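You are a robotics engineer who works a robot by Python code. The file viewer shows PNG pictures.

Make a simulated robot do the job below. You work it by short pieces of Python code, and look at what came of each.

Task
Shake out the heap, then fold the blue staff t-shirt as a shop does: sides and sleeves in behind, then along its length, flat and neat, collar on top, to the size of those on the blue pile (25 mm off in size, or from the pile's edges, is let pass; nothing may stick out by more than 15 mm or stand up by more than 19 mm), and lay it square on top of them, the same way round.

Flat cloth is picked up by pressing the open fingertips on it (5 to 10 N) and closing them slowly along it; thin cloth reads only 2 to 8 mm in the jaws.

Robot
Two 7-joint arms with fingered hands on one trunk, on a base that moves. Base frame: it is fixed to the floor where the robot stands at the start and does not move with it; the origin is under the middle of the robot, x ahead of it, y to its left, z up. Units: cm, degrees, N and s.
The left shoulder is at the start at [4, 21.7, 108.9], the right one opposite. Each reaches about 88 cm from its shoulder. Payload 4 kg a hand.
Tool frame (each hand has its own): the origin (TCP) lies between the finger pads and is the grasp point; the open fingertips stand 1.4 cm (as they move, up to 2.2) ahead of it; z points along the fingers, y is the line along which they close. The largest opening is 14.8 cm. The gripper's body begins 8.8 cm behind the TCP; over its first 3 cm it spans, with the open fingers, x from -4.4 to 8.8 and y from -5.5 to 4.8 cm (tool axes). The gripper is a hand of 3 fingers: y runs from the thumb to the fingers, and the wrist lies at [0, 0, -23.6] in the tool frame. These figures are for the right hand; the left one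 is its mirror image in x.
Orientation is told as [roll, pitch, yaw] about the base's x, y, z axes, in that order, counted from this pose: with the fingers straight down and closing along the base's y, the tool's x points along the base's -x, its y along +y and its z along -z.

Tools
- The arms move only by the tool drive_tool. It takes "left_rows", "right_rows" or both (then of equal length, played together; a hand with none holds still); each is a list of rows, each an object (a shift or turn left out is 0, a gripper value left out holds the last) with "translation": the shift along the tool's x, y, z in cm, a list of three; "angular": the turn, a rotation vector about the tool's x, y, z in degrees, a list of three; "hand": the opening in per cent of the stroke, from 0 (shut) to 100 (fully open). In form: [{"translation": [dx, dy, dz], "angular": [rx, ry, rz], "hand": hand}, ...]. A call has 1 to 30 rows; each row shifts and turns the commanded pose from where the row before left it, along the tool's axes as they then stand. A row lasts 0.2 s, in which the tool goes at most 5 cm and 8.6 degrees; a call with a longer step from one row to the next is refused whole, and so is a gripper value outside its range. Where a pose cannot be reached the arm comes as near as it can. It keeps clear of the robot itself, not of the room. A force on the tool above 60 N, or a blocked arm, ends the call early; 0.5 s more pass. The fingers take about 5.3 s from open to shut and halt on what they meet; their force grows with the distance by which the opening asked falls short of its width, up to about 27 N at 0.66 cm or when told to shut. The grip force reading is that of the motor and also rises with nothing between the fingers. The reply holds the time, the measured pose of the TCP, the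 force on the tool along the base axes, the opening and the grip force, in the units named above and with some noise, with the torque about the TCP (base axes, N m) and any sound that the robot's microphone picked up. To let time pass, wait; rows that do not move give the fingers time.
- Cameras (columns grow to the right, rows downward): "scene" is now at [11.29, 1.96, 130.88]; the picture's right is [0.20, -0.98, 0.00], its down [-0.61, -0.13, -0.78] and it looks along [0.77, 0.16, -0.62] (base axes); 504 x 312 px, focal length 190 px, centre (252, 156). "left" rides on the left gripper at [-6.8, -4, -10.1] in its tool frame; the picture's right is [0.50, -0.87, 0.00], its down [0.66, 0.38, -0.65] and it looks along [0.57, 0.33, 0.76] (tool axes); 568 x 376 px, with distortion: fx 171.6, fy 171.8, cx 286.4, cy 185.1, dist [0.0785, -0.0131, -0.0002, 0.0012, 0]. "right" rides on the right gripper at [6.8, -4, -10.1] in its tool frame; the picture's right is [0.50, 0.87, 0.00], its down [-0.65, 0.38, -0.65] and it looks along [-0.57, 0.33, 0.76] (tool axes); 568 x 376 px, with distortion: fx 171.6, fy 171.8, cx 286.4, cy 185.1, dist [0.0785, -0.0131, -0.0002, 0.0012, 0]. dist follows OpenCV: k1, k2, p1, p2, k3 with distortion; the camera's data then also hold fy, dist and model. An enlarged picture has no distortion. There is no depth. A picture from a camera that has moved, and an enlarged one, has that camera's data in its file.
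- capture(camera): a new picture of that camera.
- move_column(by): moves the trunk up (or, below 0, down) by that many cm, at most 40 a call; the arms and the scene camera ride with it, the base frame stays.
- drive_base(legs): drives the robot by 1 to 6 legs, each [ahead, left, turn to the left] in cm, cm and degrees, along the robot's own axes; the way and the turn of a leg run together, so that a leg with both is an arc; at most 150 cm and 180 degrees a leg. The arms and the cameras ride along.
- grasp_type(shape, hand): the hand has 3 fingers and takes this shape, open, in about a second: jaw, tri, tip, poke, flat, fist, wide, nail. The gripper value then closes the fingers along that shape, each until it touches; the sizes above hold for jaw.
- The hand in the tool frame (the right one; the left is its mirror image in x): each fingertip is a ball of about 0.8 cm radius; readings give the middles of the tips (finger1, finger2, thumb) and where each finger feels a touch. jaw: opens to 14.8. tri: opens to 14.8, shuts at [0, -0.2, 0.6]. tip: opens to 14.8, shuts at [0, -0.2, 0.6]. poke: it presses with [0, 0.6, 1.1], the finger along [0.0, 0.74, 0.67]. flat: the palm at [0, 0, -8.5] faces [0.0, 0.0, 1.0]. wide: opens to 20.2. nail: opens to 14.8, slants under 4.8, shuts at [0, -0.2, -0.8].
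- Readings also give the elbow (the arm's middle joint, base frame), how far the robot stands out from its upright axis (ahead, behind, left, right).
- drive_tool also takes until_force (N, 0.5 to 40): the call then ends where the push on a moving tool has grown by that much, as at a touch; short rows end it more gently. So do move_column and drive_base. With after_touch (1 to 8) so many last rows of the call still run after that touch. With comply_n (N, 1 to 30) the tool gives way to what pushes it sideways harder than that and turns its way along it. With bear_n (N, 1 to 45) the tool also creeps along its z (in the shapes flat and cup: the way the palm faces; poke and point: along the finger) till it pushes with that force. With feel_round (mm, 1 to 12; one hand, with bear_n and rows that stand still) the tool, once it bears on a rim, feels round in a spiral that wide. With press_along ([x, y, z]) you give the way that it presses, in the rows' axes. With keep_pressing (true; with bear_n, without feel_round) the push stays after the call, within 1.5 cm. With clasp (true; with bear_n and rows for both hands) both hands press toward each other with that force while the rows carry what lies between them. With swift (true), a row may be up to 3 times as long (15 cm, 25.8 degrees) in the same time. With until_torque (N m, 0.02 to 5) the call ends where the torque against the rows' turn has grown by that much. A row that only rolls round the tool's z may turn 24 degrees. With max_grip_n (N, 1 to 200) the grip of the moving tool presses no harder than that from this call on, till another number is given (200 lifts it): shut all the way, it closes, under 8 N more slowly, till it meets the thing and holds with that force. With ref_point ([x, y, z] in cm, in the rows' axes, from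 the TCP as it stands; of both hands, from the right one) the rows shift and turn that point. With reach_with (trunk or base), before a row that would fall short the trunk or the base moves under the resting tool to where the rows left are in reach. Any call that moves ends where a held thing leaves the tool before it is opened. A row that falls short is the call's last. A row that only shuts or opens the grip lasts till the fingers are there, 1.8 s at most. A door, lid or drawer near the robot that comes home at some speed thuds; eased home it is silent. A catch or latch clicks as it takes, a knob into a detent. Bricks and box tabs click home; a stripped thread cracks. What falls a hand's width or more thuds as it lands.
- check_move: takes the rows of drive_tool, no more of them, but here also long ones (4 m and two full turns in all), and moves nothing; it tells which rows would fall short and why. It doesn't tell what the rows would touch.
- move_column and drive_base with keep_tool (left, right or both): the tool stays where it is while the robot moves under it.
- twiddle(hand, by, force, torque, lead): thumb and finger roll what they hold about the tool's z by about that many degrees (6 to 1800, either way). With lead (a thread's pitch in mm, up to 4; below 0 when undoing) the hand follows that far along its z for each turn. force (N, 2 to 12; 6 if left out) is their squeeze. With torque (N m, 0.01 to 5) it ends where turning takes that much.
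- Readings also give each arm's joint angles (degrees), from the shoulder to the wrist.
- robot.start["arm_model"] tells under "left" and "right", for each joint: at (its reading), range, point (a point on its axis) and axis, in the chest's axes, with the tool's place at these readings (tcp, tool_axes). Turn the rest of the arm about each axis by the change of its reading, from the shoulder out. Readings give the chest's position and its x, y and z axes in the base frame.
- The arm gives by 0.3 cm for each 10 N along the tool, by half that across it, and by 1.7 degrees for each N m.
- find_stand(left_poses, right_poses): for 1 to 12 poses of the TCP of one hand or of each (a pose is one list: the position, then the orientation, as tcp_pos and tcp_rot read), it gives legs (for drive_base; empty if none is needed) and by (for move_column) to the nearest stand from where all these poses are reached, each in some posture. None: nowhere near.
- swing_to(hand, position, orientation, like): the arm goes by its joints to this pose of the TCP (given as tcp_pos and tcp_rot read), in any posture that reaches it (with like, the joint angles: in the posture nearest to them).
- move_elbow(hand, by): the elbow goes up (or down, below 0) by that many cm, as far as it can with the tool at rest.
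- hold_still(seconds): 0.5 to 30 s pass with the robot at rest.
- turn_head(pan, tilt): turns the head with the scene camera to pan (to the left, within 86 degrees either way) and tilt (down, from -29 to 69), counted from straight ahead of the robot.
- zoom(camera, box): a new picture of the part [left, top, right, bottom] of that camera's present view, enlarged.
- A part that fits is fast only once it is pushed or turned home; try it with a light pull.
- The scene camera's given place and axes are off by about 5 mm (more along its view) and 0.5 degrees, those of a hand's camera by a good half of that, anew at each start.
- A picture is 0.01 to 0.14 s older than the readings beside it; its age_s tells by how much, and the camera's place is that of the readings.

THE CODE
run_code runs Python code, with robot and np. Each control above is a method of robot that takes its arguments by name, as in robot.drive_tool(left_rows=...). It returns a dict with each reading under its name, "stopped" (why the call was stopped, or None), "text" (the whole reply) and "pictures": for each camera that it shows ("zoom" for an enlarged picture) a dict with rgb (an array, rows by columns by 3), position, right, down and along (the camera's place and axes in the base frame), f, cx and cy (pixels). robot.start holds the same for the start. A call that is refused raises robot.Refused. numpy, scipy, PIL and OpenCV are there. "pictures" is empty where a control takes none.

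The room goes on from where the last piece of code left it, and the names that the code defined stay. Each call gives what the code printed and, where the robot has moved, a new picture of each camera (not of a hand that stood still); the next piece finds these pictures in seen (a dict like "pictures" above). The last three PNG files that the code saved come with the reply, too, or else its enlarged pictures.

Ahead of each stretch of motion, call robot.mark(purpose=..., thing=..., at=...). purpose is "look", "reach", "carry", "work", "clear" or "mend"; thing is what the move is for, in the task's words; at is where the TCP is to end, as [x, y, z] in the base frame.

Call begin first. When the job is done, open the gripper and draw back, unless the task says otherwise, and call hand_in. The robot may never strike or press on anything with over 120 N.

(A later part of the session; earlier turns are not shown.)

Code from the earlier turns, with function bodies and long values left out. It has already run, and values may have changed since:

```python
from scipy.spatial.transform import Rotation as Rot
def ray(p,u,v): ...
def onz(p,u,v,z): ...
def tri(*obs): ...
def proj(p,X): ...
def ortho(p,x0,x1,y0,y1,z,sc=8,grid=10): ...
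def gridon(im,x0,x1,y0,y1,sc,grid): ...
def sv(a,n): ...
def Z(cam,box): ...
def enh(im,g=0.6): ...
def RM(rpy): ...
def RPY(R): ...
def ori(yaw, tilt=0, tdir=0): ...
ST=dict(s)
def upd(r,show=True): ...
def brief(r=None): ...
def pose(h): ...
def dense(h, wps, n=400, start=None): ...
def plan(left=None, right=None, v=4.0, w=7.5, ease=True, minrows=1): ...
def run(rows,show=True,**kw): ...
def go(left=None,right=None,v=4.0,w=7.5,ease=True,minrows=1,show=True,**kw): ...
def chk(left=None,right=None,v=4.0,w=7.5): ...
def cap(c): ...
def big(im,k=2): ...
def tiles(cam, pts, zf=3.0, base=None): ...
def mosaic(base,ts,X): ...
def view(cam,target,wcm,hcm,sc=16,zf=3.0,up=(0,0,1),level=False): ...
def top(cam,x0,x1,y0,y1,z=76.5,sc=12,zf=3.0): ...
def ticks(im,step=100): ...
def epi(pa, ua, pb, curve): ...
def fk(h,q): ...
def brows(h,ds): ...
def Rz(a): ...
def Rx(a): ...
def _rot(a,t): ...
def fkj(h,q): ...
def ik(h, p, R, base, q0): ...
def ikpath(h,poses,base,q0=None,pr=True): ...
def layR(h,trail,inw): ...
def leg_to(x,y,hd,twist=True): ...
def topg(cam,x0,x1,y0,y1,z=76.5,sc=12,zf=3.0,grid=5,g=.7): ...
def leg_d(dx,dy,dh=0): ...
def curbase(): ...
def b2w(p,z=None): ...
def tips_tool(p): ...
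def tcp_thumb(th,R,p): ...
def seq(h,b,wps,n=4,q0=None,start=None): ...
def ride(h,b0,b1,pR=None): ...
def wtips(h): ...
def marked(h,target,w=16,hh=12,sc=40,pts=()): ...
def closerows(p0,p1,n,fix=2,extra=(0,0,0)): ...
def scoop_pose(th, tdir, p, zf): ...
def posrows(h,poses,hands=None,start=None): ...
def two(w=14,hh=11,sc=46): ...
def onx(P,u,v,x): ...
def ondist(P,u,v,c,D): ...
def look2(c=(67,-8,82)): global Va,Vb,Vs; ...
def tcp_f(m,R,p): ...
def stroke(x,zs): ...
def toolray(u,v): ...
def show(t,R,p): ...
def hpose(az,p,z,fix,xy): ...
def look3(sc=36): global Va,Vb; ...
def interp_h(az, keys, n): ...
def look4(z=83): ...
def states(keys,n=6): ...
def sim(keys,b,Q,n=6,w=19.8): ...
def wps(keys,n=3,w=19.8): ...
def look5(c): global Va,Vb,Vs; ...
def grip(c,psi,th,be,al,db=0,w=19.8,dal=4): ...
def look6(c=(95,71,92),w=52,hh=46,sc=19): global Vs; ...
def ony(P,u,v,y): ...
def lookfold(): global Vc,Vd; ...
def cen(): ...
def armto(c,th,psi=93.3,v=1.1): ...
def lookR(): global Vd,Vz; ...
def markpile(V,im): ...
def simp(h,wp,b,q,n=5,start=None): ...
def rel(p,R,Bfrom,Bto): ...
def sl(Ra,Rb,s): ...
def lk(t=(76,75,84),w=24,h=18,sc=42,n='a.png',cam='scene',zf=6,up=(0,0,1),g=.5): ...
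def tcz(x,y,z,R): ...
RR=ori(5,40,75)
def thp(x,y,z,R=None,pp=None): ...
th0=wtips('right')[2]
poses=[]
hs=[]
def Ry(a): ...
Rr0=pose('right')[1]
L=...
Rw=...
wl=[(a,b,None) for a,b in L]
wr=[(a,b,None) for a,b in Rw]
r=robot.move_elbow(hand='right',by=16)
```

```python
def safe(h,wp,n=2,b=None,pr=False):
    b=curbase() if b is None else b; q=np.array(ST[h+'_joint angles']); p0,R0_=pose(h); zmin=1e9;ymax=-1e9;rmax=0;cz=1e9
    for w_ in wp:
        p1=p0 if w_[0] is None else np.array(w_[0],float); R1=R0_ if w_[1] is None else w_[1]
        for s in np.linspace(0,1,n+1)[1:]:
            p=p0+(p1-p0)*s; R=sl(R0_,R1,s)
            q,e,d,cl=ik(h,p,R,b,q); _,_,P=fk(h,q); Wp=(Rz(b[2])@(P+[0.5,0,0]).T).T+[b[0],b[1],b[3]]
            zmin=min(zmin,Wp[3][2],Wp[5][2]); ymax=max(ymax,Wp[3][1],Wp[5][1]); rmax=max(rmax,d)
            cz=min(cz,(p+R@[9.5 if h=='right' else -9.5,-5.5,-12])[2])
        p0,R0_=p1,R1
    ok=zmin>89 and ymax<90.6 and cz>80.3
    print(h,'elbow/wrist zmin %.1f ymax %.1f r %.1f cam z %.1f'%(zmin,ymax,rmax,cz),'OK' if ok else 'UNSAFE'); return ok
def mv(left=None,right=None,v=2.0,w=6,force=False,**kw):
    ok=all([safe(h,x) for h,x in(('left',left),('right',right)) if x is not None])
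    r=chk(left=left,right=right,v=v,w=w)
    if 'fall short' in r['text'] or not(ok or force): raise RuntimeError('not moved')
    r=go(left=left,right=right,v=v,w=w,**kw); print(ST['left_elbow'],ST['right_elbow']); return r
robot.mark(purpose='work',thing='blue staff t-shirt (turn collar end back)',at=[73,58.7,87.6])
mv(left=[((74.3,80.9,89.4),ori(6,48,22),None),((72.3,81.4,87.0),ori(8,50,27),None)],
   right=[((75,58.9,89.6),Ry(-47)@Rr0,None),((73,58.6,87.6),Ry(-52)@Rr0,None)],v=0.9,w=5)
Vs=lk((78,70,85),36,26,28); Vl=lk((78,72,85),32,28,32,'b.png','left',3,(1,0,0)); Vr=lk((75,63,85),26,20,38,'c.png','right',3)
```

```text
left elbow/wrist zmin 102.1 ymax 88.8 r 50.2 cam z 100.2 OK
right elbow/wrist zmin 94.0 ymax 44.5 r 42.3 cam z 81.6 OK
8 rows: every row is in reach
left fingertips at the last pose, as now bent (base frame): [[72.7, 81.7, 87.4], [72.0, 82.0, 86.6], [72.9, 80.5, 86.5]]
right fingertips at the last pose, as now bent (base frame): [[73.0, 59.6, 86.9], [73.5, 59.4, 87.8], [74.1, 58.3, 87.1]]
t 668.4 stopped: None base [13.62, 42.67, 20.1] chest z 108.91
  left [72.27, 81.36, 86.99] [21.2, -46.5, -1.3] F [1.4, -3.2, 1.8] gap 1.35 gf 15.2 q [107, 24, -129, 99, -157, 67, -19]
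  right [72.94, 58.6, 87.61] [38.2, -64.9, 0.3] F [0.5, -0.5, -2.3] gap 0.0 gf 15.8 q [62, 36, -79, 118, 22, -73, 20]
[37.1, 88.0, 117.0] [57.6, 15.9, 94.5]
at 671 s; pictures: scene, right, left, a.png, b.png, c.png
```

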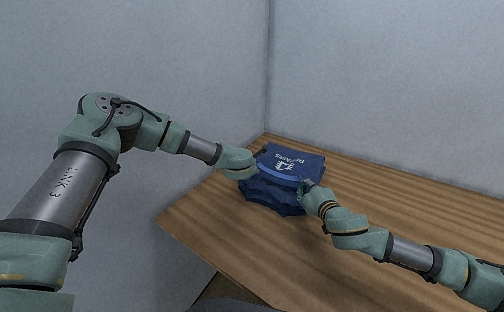

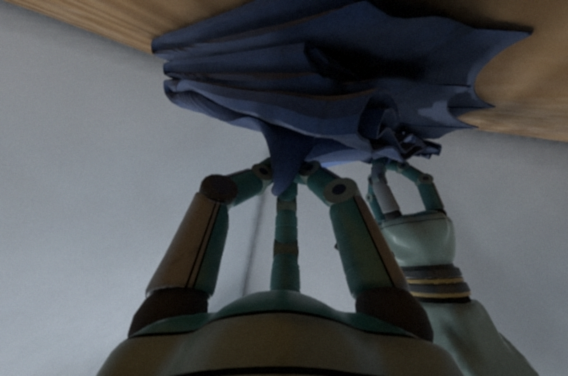

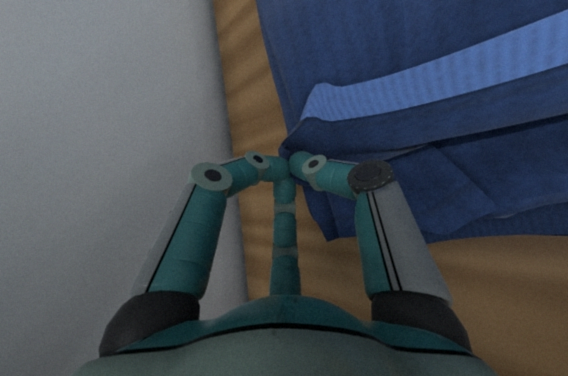

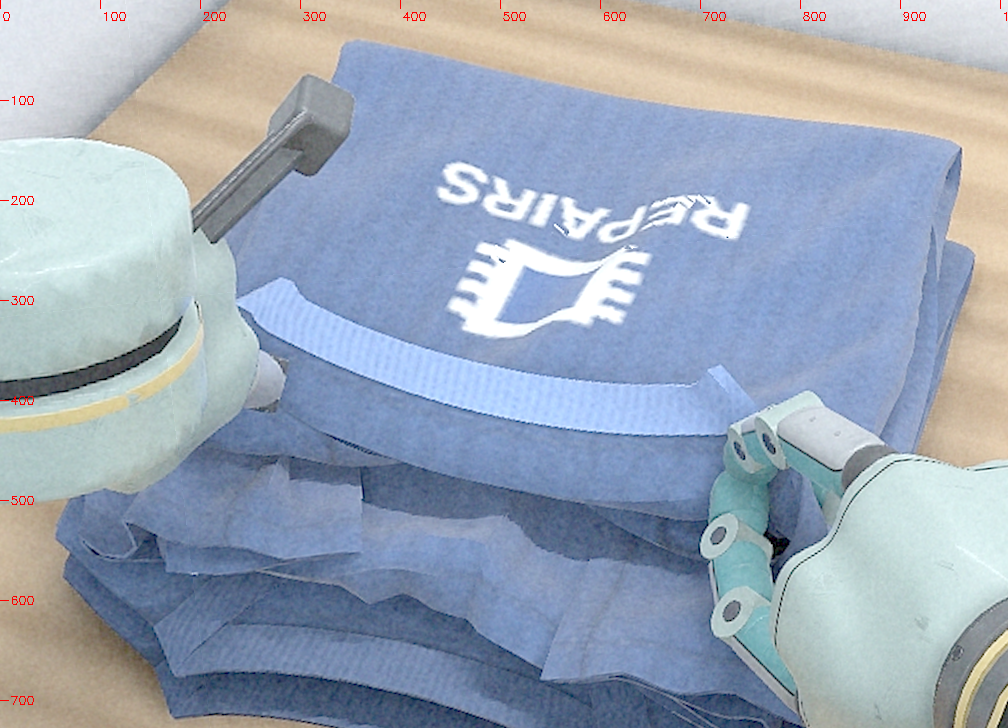

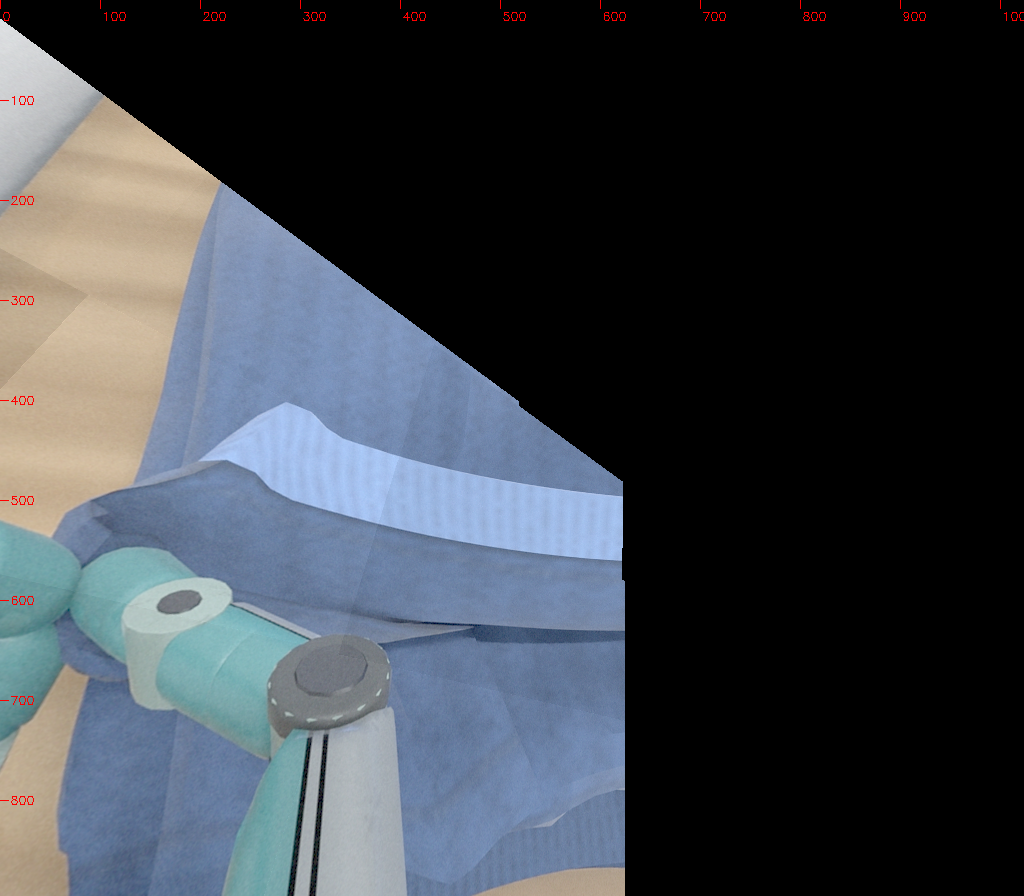

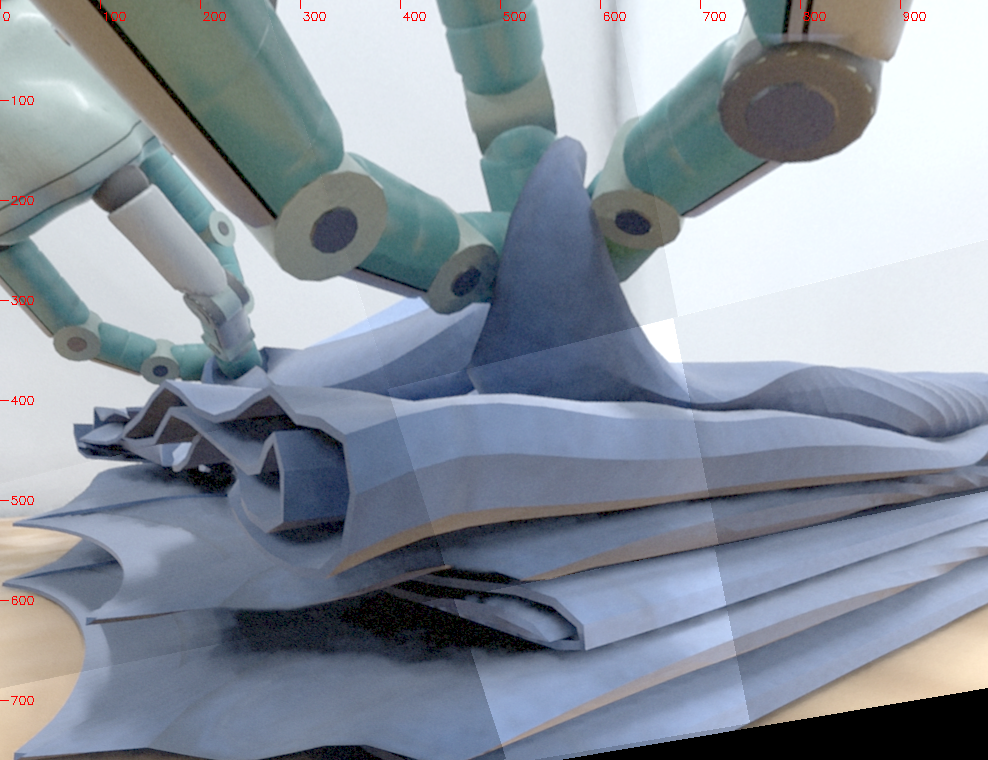

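```python
print(np.round(onz(Vs,345,44,85.3),1),np.round(onz(Vs,960,148,83.2),1),np.round(onz(Vs,650,98,83.5),1))
print('collar L',tri((Vs,283,278),(Vl,287,402)),'R?',onz(Vs,716,366,88))
print(np.round(wtips('left'),1),np.round(wtips('right'),1))
Vr2=lk((92,60,83),24,12,42,'a.png','right',5); Vl2=lk((73,81,85),12,12,70,'b.png','left',3,(1,0,0))
```

```text
[95.9 84.6 85.3] [100.9  58.1  83.2] [99.4 71.6 83.5]
collar L (array([77.87, 78.4 , 86.63]), [0.17, 0.17]) R? [77.02 62.01 88.  ]
[[72.6 81.6 87.4]
 [71.9 81.9 86.5]
 [72.8 80.4 86.5]] [[73.  59.5 87. ]
 [73.5 59.3 87.9]
 [74.  58.4 87.1]]
at 671 s; pictures: a.png, b.png
```

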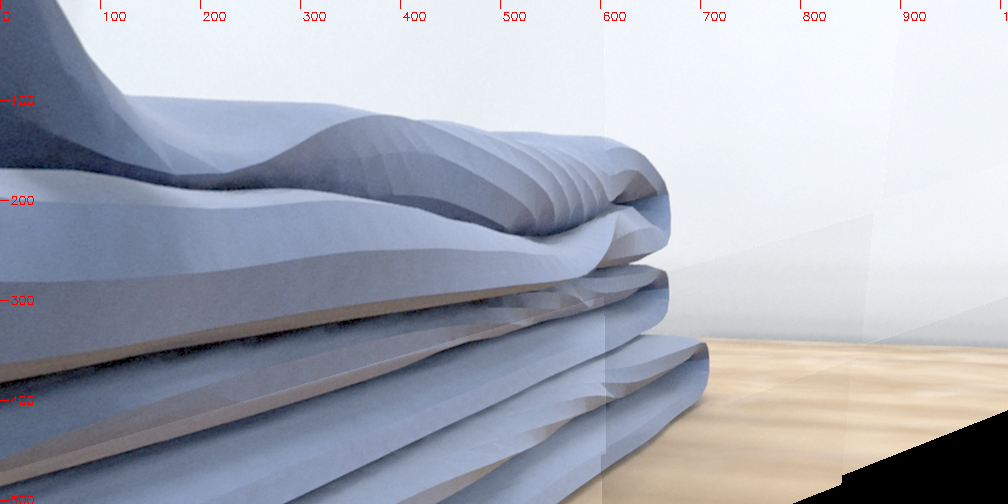

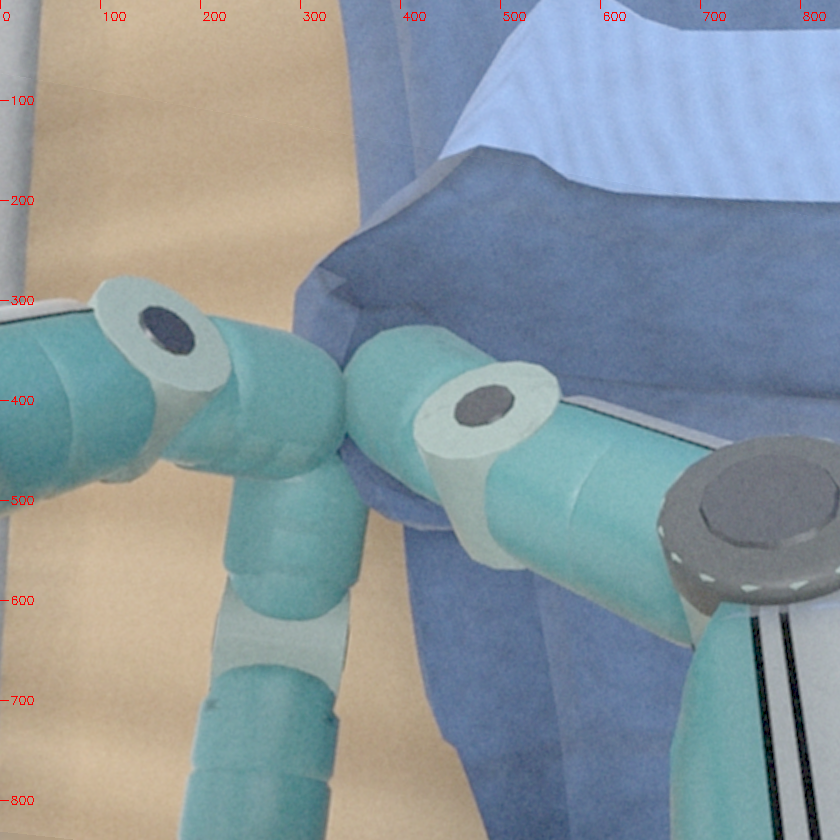

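```python
pl,Rl=pose('left'); pr,Rr_=pose('right'); th0=wtips('right')[2]
PL_=[];PR_=[];hl=[];hr=[]
n=10
for i,s in enumerate(np.linspace(0,1,n+1)[1:]):
    pp=8+32*s; R=sl(Rr_,RR,0.75*s)
    PR_.append((tcp_thumb(th0+np.array([0.2*s,0,-0.3*s]),R,pp-6*(1-s)),R)); hr.append(pp)
    PL_.append((pl+np.array([0.2*s,-0.4*s,0.5*s+2.5*s*s]),Rl)); hl.append(min(32,14+24*s))
print(np.round(PR_[-1][0]+tips_tool(40)@PR_[-1][1].T,1))
safe('right',[PR_[-1]])
robot.mark(purpose='clear',thing='blue staff t-shirt (shoulders)',at=PR_[-1][0].round(1).tolist())
r=robot.drive_tool(left_rows=posrows('left',PL_,hl),right_rows=posrows('right',PR_,hr),max_grip_n=200); upd(r); print(ST['left_elbow'],ST['right_elbow'])
Vs=lk((78,70,85),36,26,28); Vl=lk((76,74,85),28,24,36,'b.png','left',3,(1,0,0)); Vr=lk((75,63,85),26,20,38,'c.png','right',3)
```

```text
[[69.7 62.8 88.6]
 [75.5 62.9 91.4]
 [74.2 58.4 86.8]]
right elbow/wrist zmin 98.8 ymax 46.3 r 46.2 cam z 86.0 OK
t 673.3 stopped: None base [13.62, 42.67, 20.1] chest z 108.92
  left [72.5, 80.99, 89.98] [21.3, -46.4, -1.4] F [0.4, -0.5, -0.1] gap 4.64 gf 0.1 q [110, 24, -128, 99, -153, 68, -22]
  right [72.97, 60.96, 89.33] [38.1, -25.7, 0.7] F [-1.2, -1.8, -1.5] gap 5.89 gf 0.1 q [79, 33, -78, 102, 78, -67, 12]
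[36.7, 87.7, 119.0] [60.7, 18.6, 103.2]
at 673 s; pictures: scene, right, left, a.png, b.png, c.png
```

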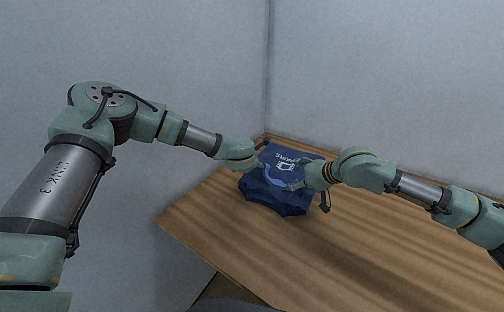

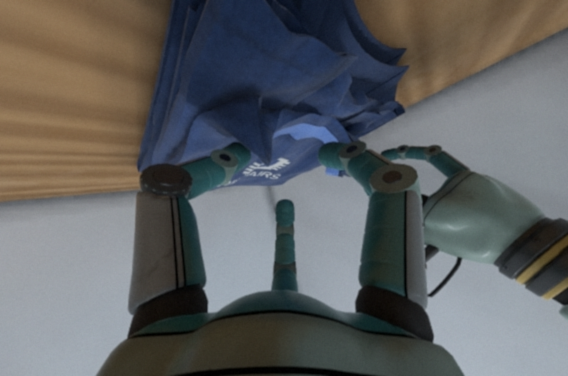

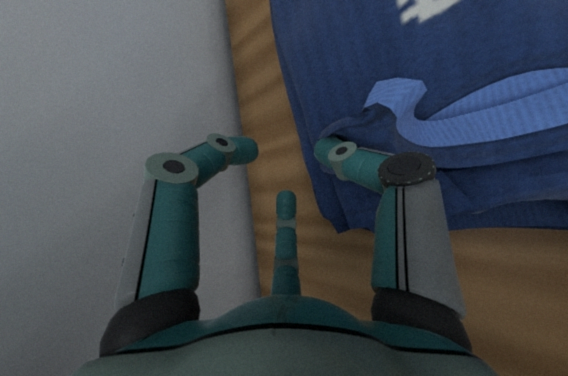

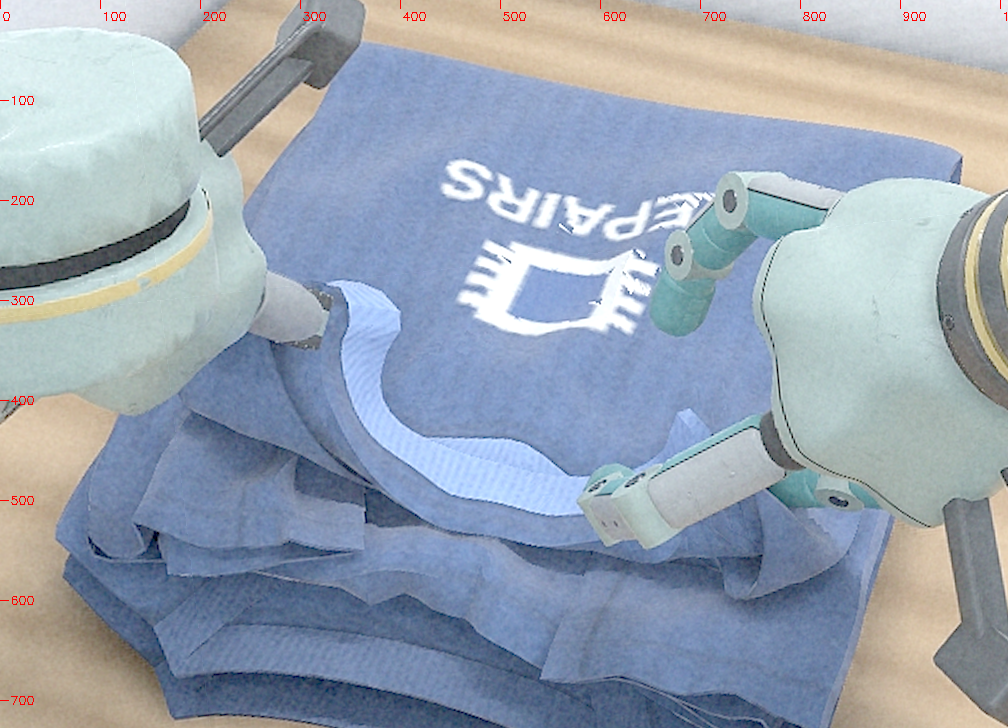

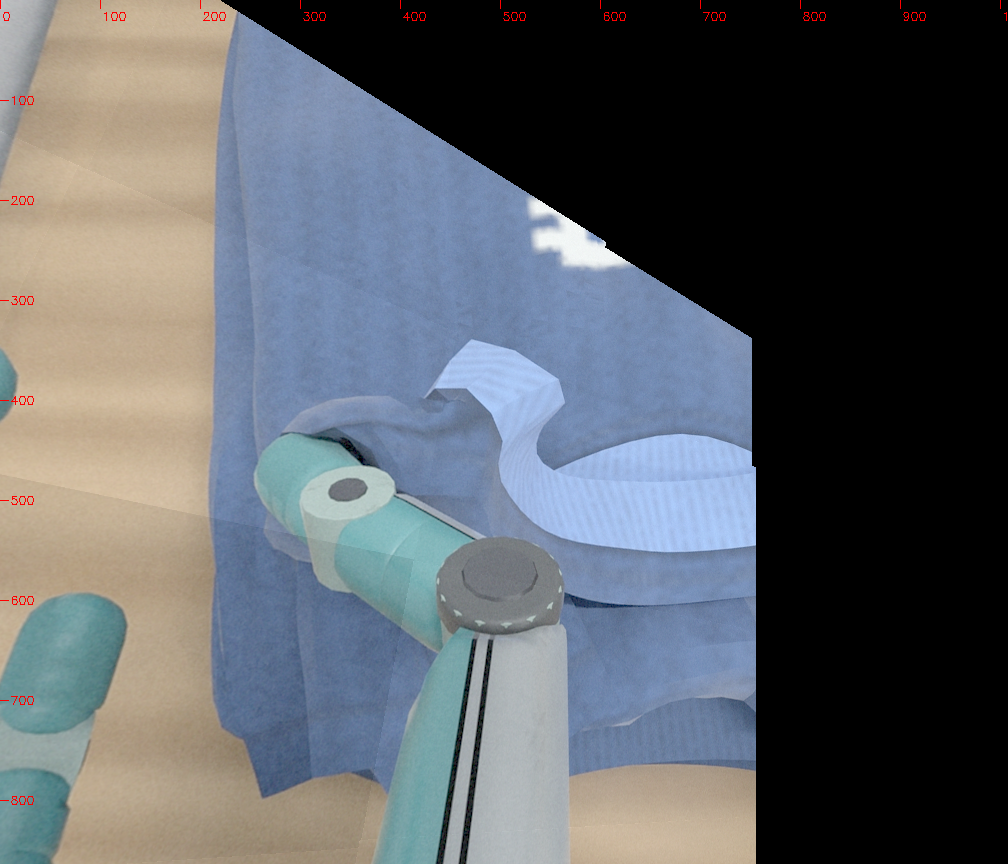

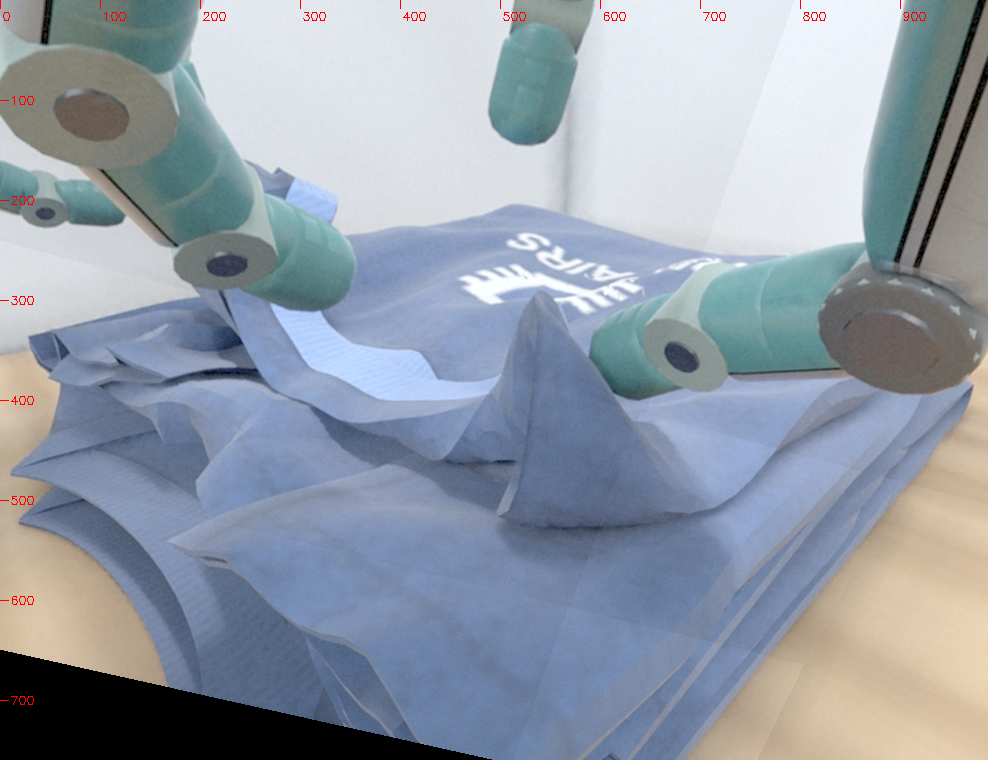

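```python
p=40
robot.mark(purpose='work',thing='blue staff t-shirt (turn collar back)',at=[66,66,88])
wr=[(thp(77,58.8,86.6),RR,None),(thp(79,61,85.7),RR,None),(thp(78.3,63.6,85.5),RR,None)]
wl=[((70.3,81.3,90.0),ori(8,46,27),None),((69.3,81.3,92.5),ori(5,38,24),None),((69.5,81,96),ori(0,28,15),None)]
mv(left=wl,right=wr,v=1.2,w=5)
Vs=lk((78,70,85),36,26,28); Vl=lk((76,72,85),30,26,34,'b.png','left',3,(1,0,0)); Vr=lk((75,63,85),26,20,38,'c.png','right',3)
```

```text
left elbow/wrist zmin 105.8 ymax 90.1 r 51.3 cam z 103.4 OK
right elbow/wrist zmin 102.8 ymax 51.5 r 56.4 cam z 91.9 OK
10 rows: every row is in reach
left fingertips at the last pose, as now bent (base frame): [[72.2, 82.6, 96.9], [67.4, 82.8, 94.4], [69.9, 78.1, 95.1]]
right fingertips at the last pose, as now bent (base frame): [[74.4, 68.0, 88.2], [80.6, 68.1, 89.6], [78.3, 63.7, 85.5]]
t 676.7 stopped: None base [13.62, 42.67, 20.1] chest z 108.94
  left [69.55, 81.09, 95.94] [7.9, -26.8, -2.0] F [0.8, -0.7, -0.4] gap 4.64 gf 0.0 q [119, 27, -123, 88, -104, 64, -68]
  right [77.7, 66.16, 88.19] [38.0, -12.7, 0.5] F [0.2, -2.9, -1.3] gap 5.89 gf 0.0 q [80, 21, -76, 73, 100, -67, -7]
[33.4, 88.8, 123.7] [61.1, 26.4, 103.9]
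at 677 s; pictures: scene, right, left, a.png, b.png, c.png
```

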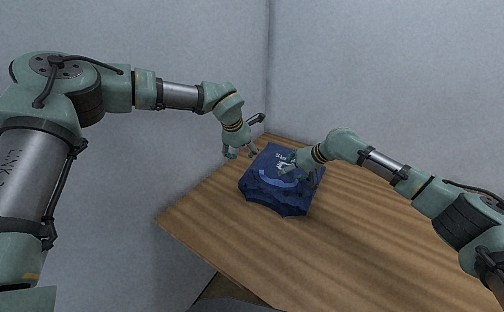

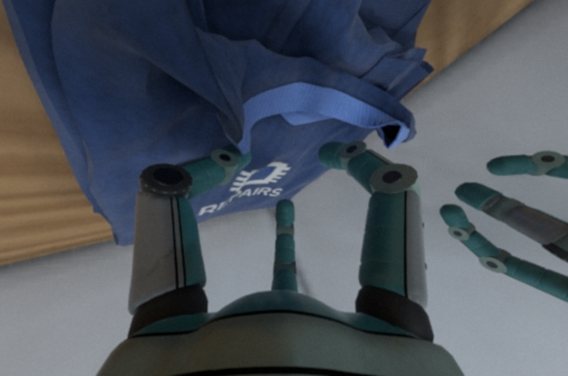

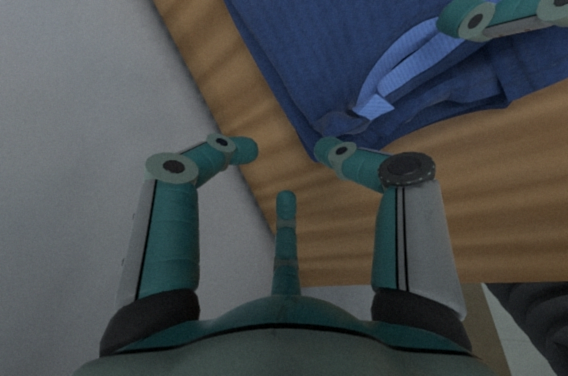

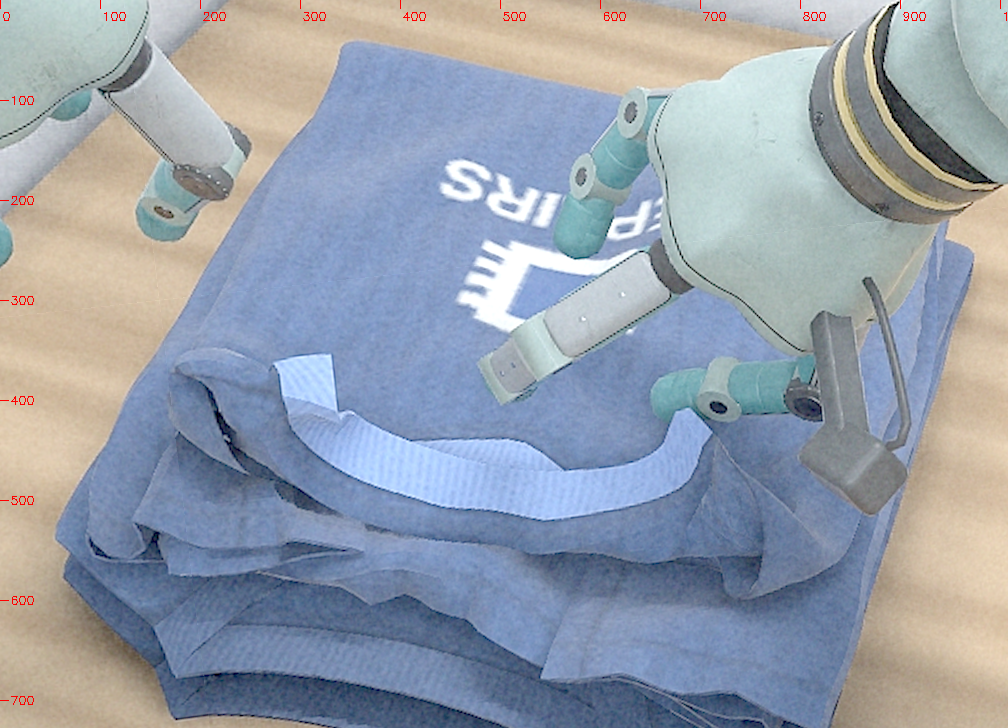

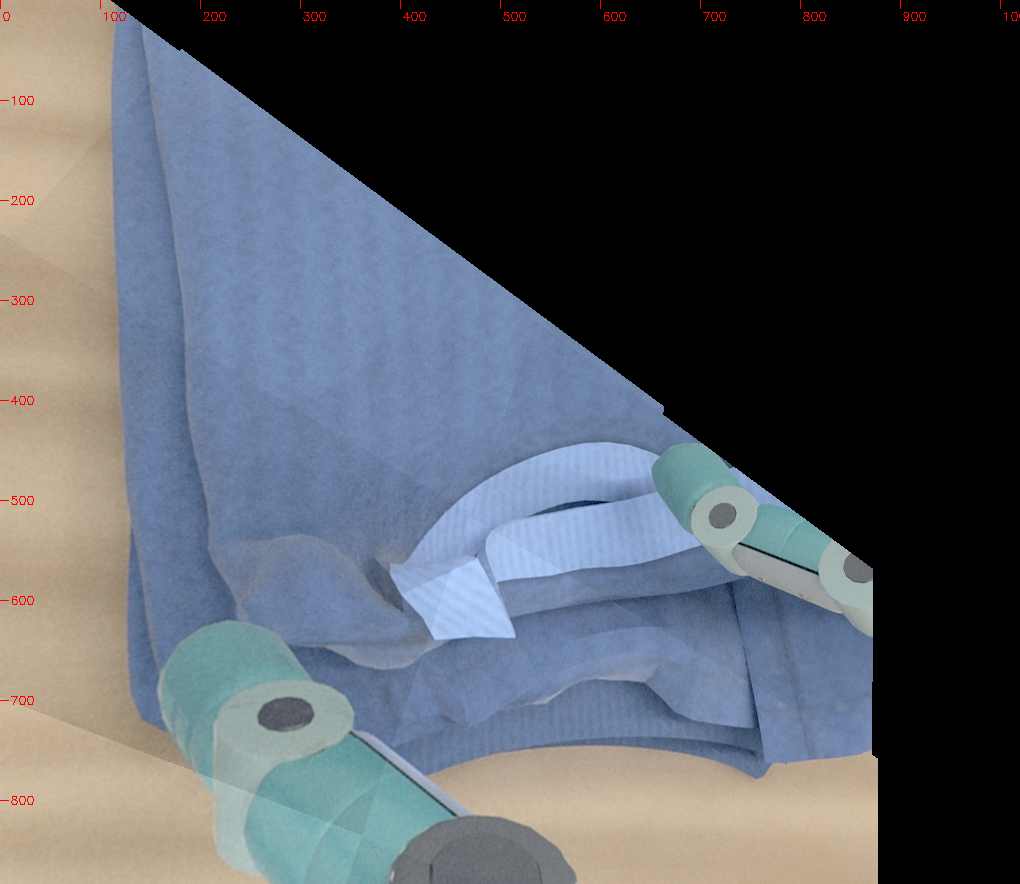

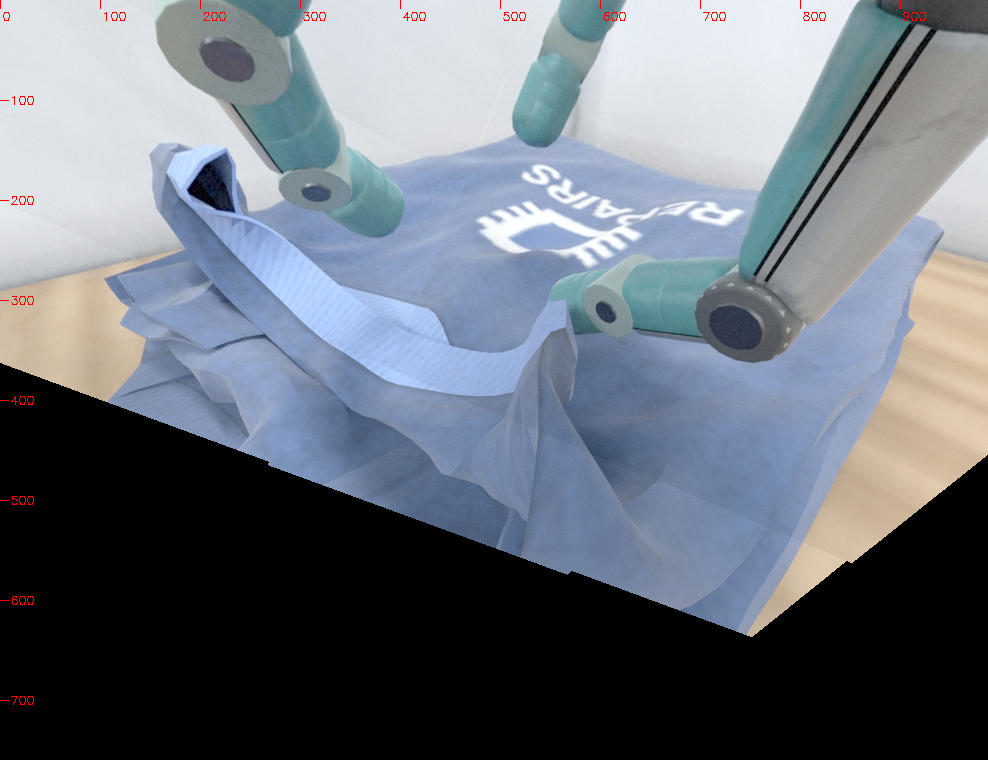

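```python
print('neckR',tri((Vs,686,410),(Vr,560,300)))
print('shR',tri((Vs,716,440),(Vr,540,365)))
print('neckL',tri((Vs,331,355),(Vl,515,637),(Vr,228,150)))
print('neckL0',tri((Vs,273,365),(Vl,433,638),(Vr,190,150)))
print('shL',tri((Vs,175,370),(Vl,280,645),(Vr,153,155)))
print('front collar',tri((Vs,480,438),(Vl,600,443),(Vr,415,305)))
print('rootR',tri((Vs,750,598),(Vr,500,550)))
```

```text
neckR (array([76.62, 62.71, 86.6 ]), [0.35, 0.35])
shR (array([74.82, 61.26, 86.71]), [0.02, 0.02])
neckL (array([71.44, 72.91, 89.33]), [0.53, 0.9, 1.06])
neckL0 (array([70.99, 74.8 , 88.93]), [0.54, 0.57, 0.72])
shL (array([70.45, 78.26, 88.19]), [0.51, 0.4, 0.4])
front collar (array([76.04, 69.43, 83.76]), [0.76, 0.56, 0.26])
rootR (array([72.75, 59.66, 82.52]), [0.61, 0.61])
at 677 s; pictures: none, as the robot has not moved
```

```python
wr=[(thp(74.5,63.4,85.9),RR,None),(thp(70.5,62.6,85.7),RR,None),(thp(67.5,62.0,85.3),RR,None)]
mv(right=wr,v=1.0,w=5)
Vs=lk((75,68,85),34,24,30); Vl=lk((72,70,85),30,22,34,'b.png','left',3,(1,0,0)); Vr=lk((70,63,84),22,16,45,'c.png','right',3)
```

```text
right elbow/wrist zmin 102.5 ymax 51.5 r 54.7 cam z 91.8 OK
13 rows: every row is in reach
right fingertips at the last pose, as now bent (base frame): [[63.6, 66.4, 88.1], [69.8, 66.5, 89.5], [67.5, 62.1, 85.4]]
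t 680.0 stopped: None base [13.62, 42.67, 20.1] chest z 109.04
  left [69.58, 81.07, 95.94] [7.9, -26.8, -2.0] F [0.4, -0.5, -0.8] gap 4.64 gf 0.1 q [118, 27, -123, 88, -104, 64, -68]
  right [66.83, 64.56, 88.06] [38.4, -12.4, 0.4] F [0.1, -1.8, -0.7] gap 5.89 gf 0.1 q [81, 28, -82, 102, 87, -68, 21]
[33.5, 88.7, 123.7] [61.2, 21.9, 104.2]
at 680 s; pictures: scene, right, a.png, b.png, c.png
```

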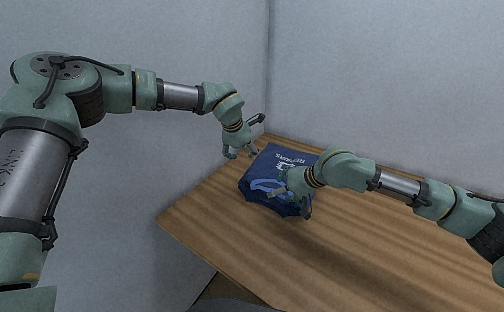

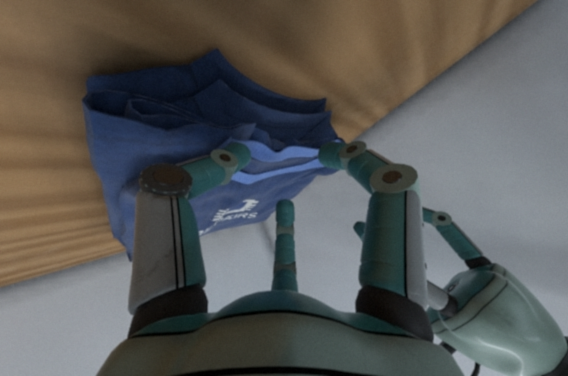

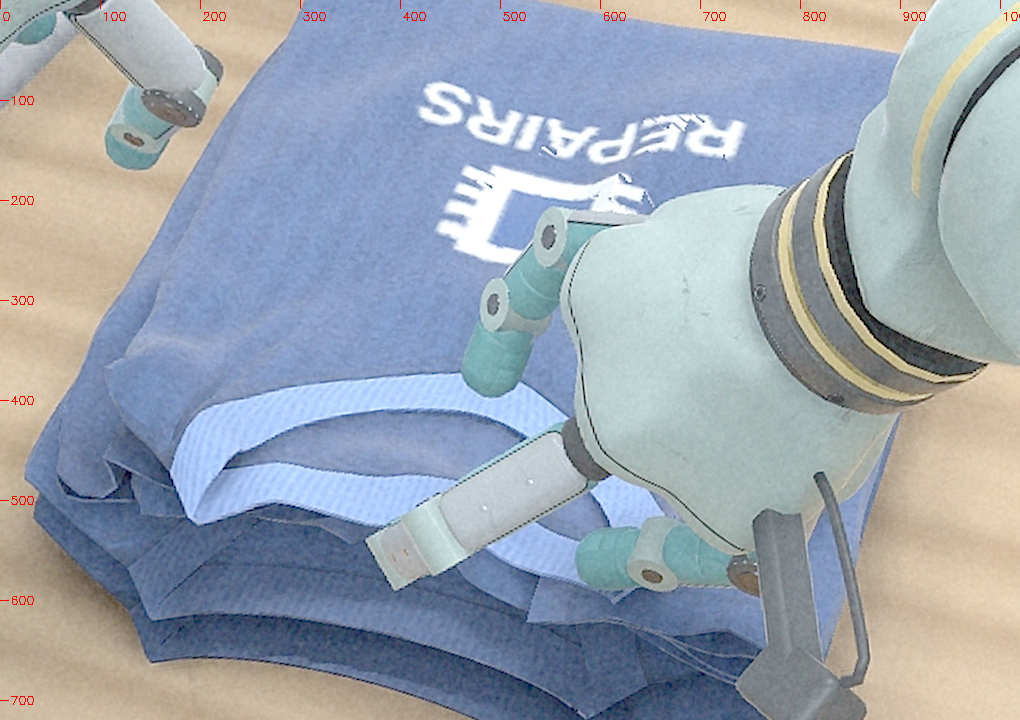

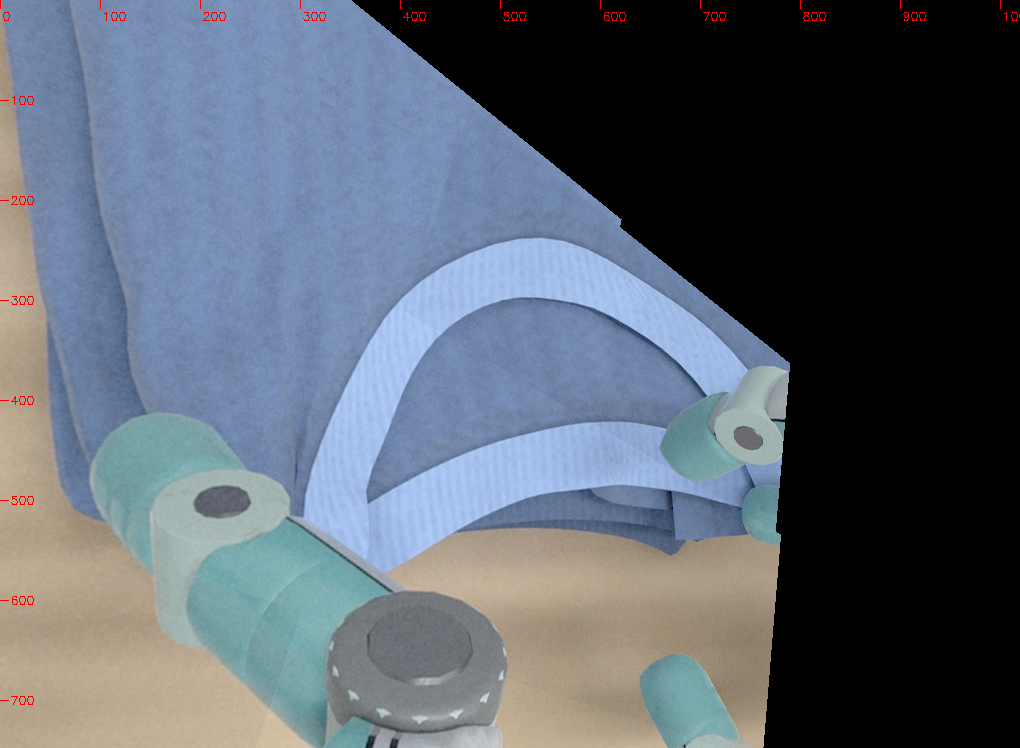

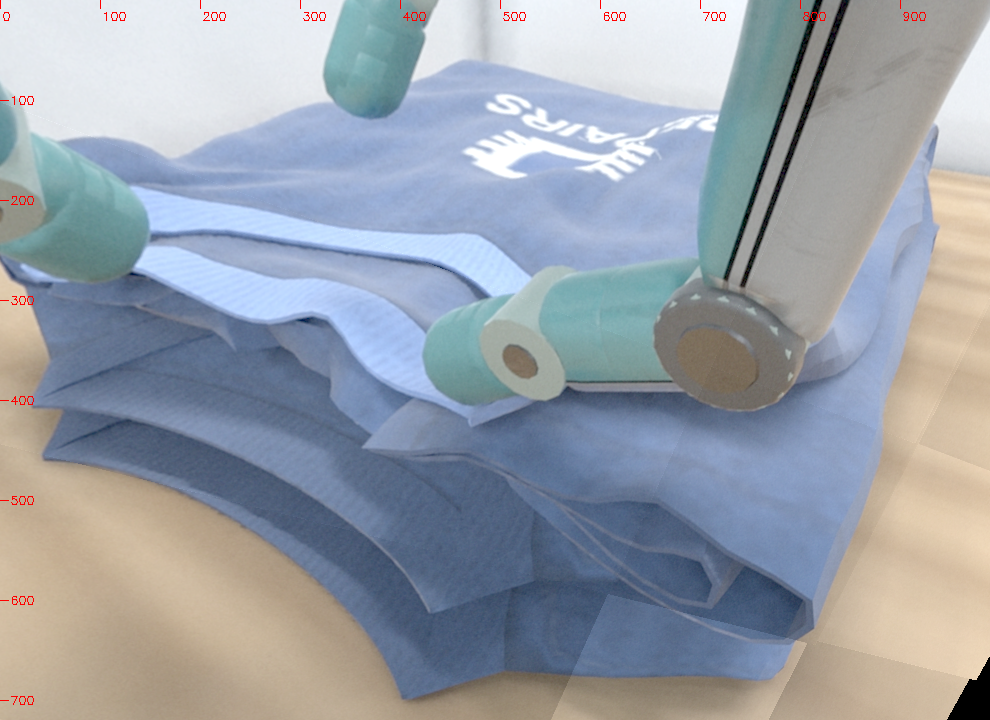

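```python
robot.mark(purpose='clear',thing='blue staff t-shirt',at=[76,55,101])
p0,R0_=pose('right')
mv(right=[(p0+[-0.5,-0.5,4],None,None),((76,55,101),ori(62,8,40),90)],v=3,w=7)
sv(topg('scene',60,106,50,92,z=84,sc=22,zf=6,grid=2,g=.55),'a.png')
sv(topg('right',60,106,50,92,z=84,sc=22,zf=4,grid=2,g=.55),'b.png')
Vs=lk((82,71,84),44,32,23,'c.png')
```

```text
right elbow/wrist zmin 105.1 ymax 52.9 r 58.8 cam z 93.9 OK
13 rows: every row is in reach
right fingertips at the last pose, as now bent (base frame): [[72.9, 53.2, 99.9], [75.8, 58.8, 100.8], [79.3, 53.3, 100.7]]
t 683.2 stopped: None base [13.62, 42.67, 20.1] chest z 109.04
  left [69.58, 81.08, 95.94] [7.9, -26.8, -2.0] F [0.6, -0.5, -0.3] gap 4.64 gf 0.1 q [119, 27, -123, 88, -104, 64, -68]
  right [75.97, 55.0, 101.1] [-3.1, -7.4, 62.3] F [-0.2, -1.4, -1.0] gap 13.43 gf 0.1 q [103, 17, -84, 64, 134, -120, -44]
[33.4, 88.8, 123.7] [60.2, 28.7, 117.7]
at 683 s; pictures: scene, right, a.png, b.png, c.png
```

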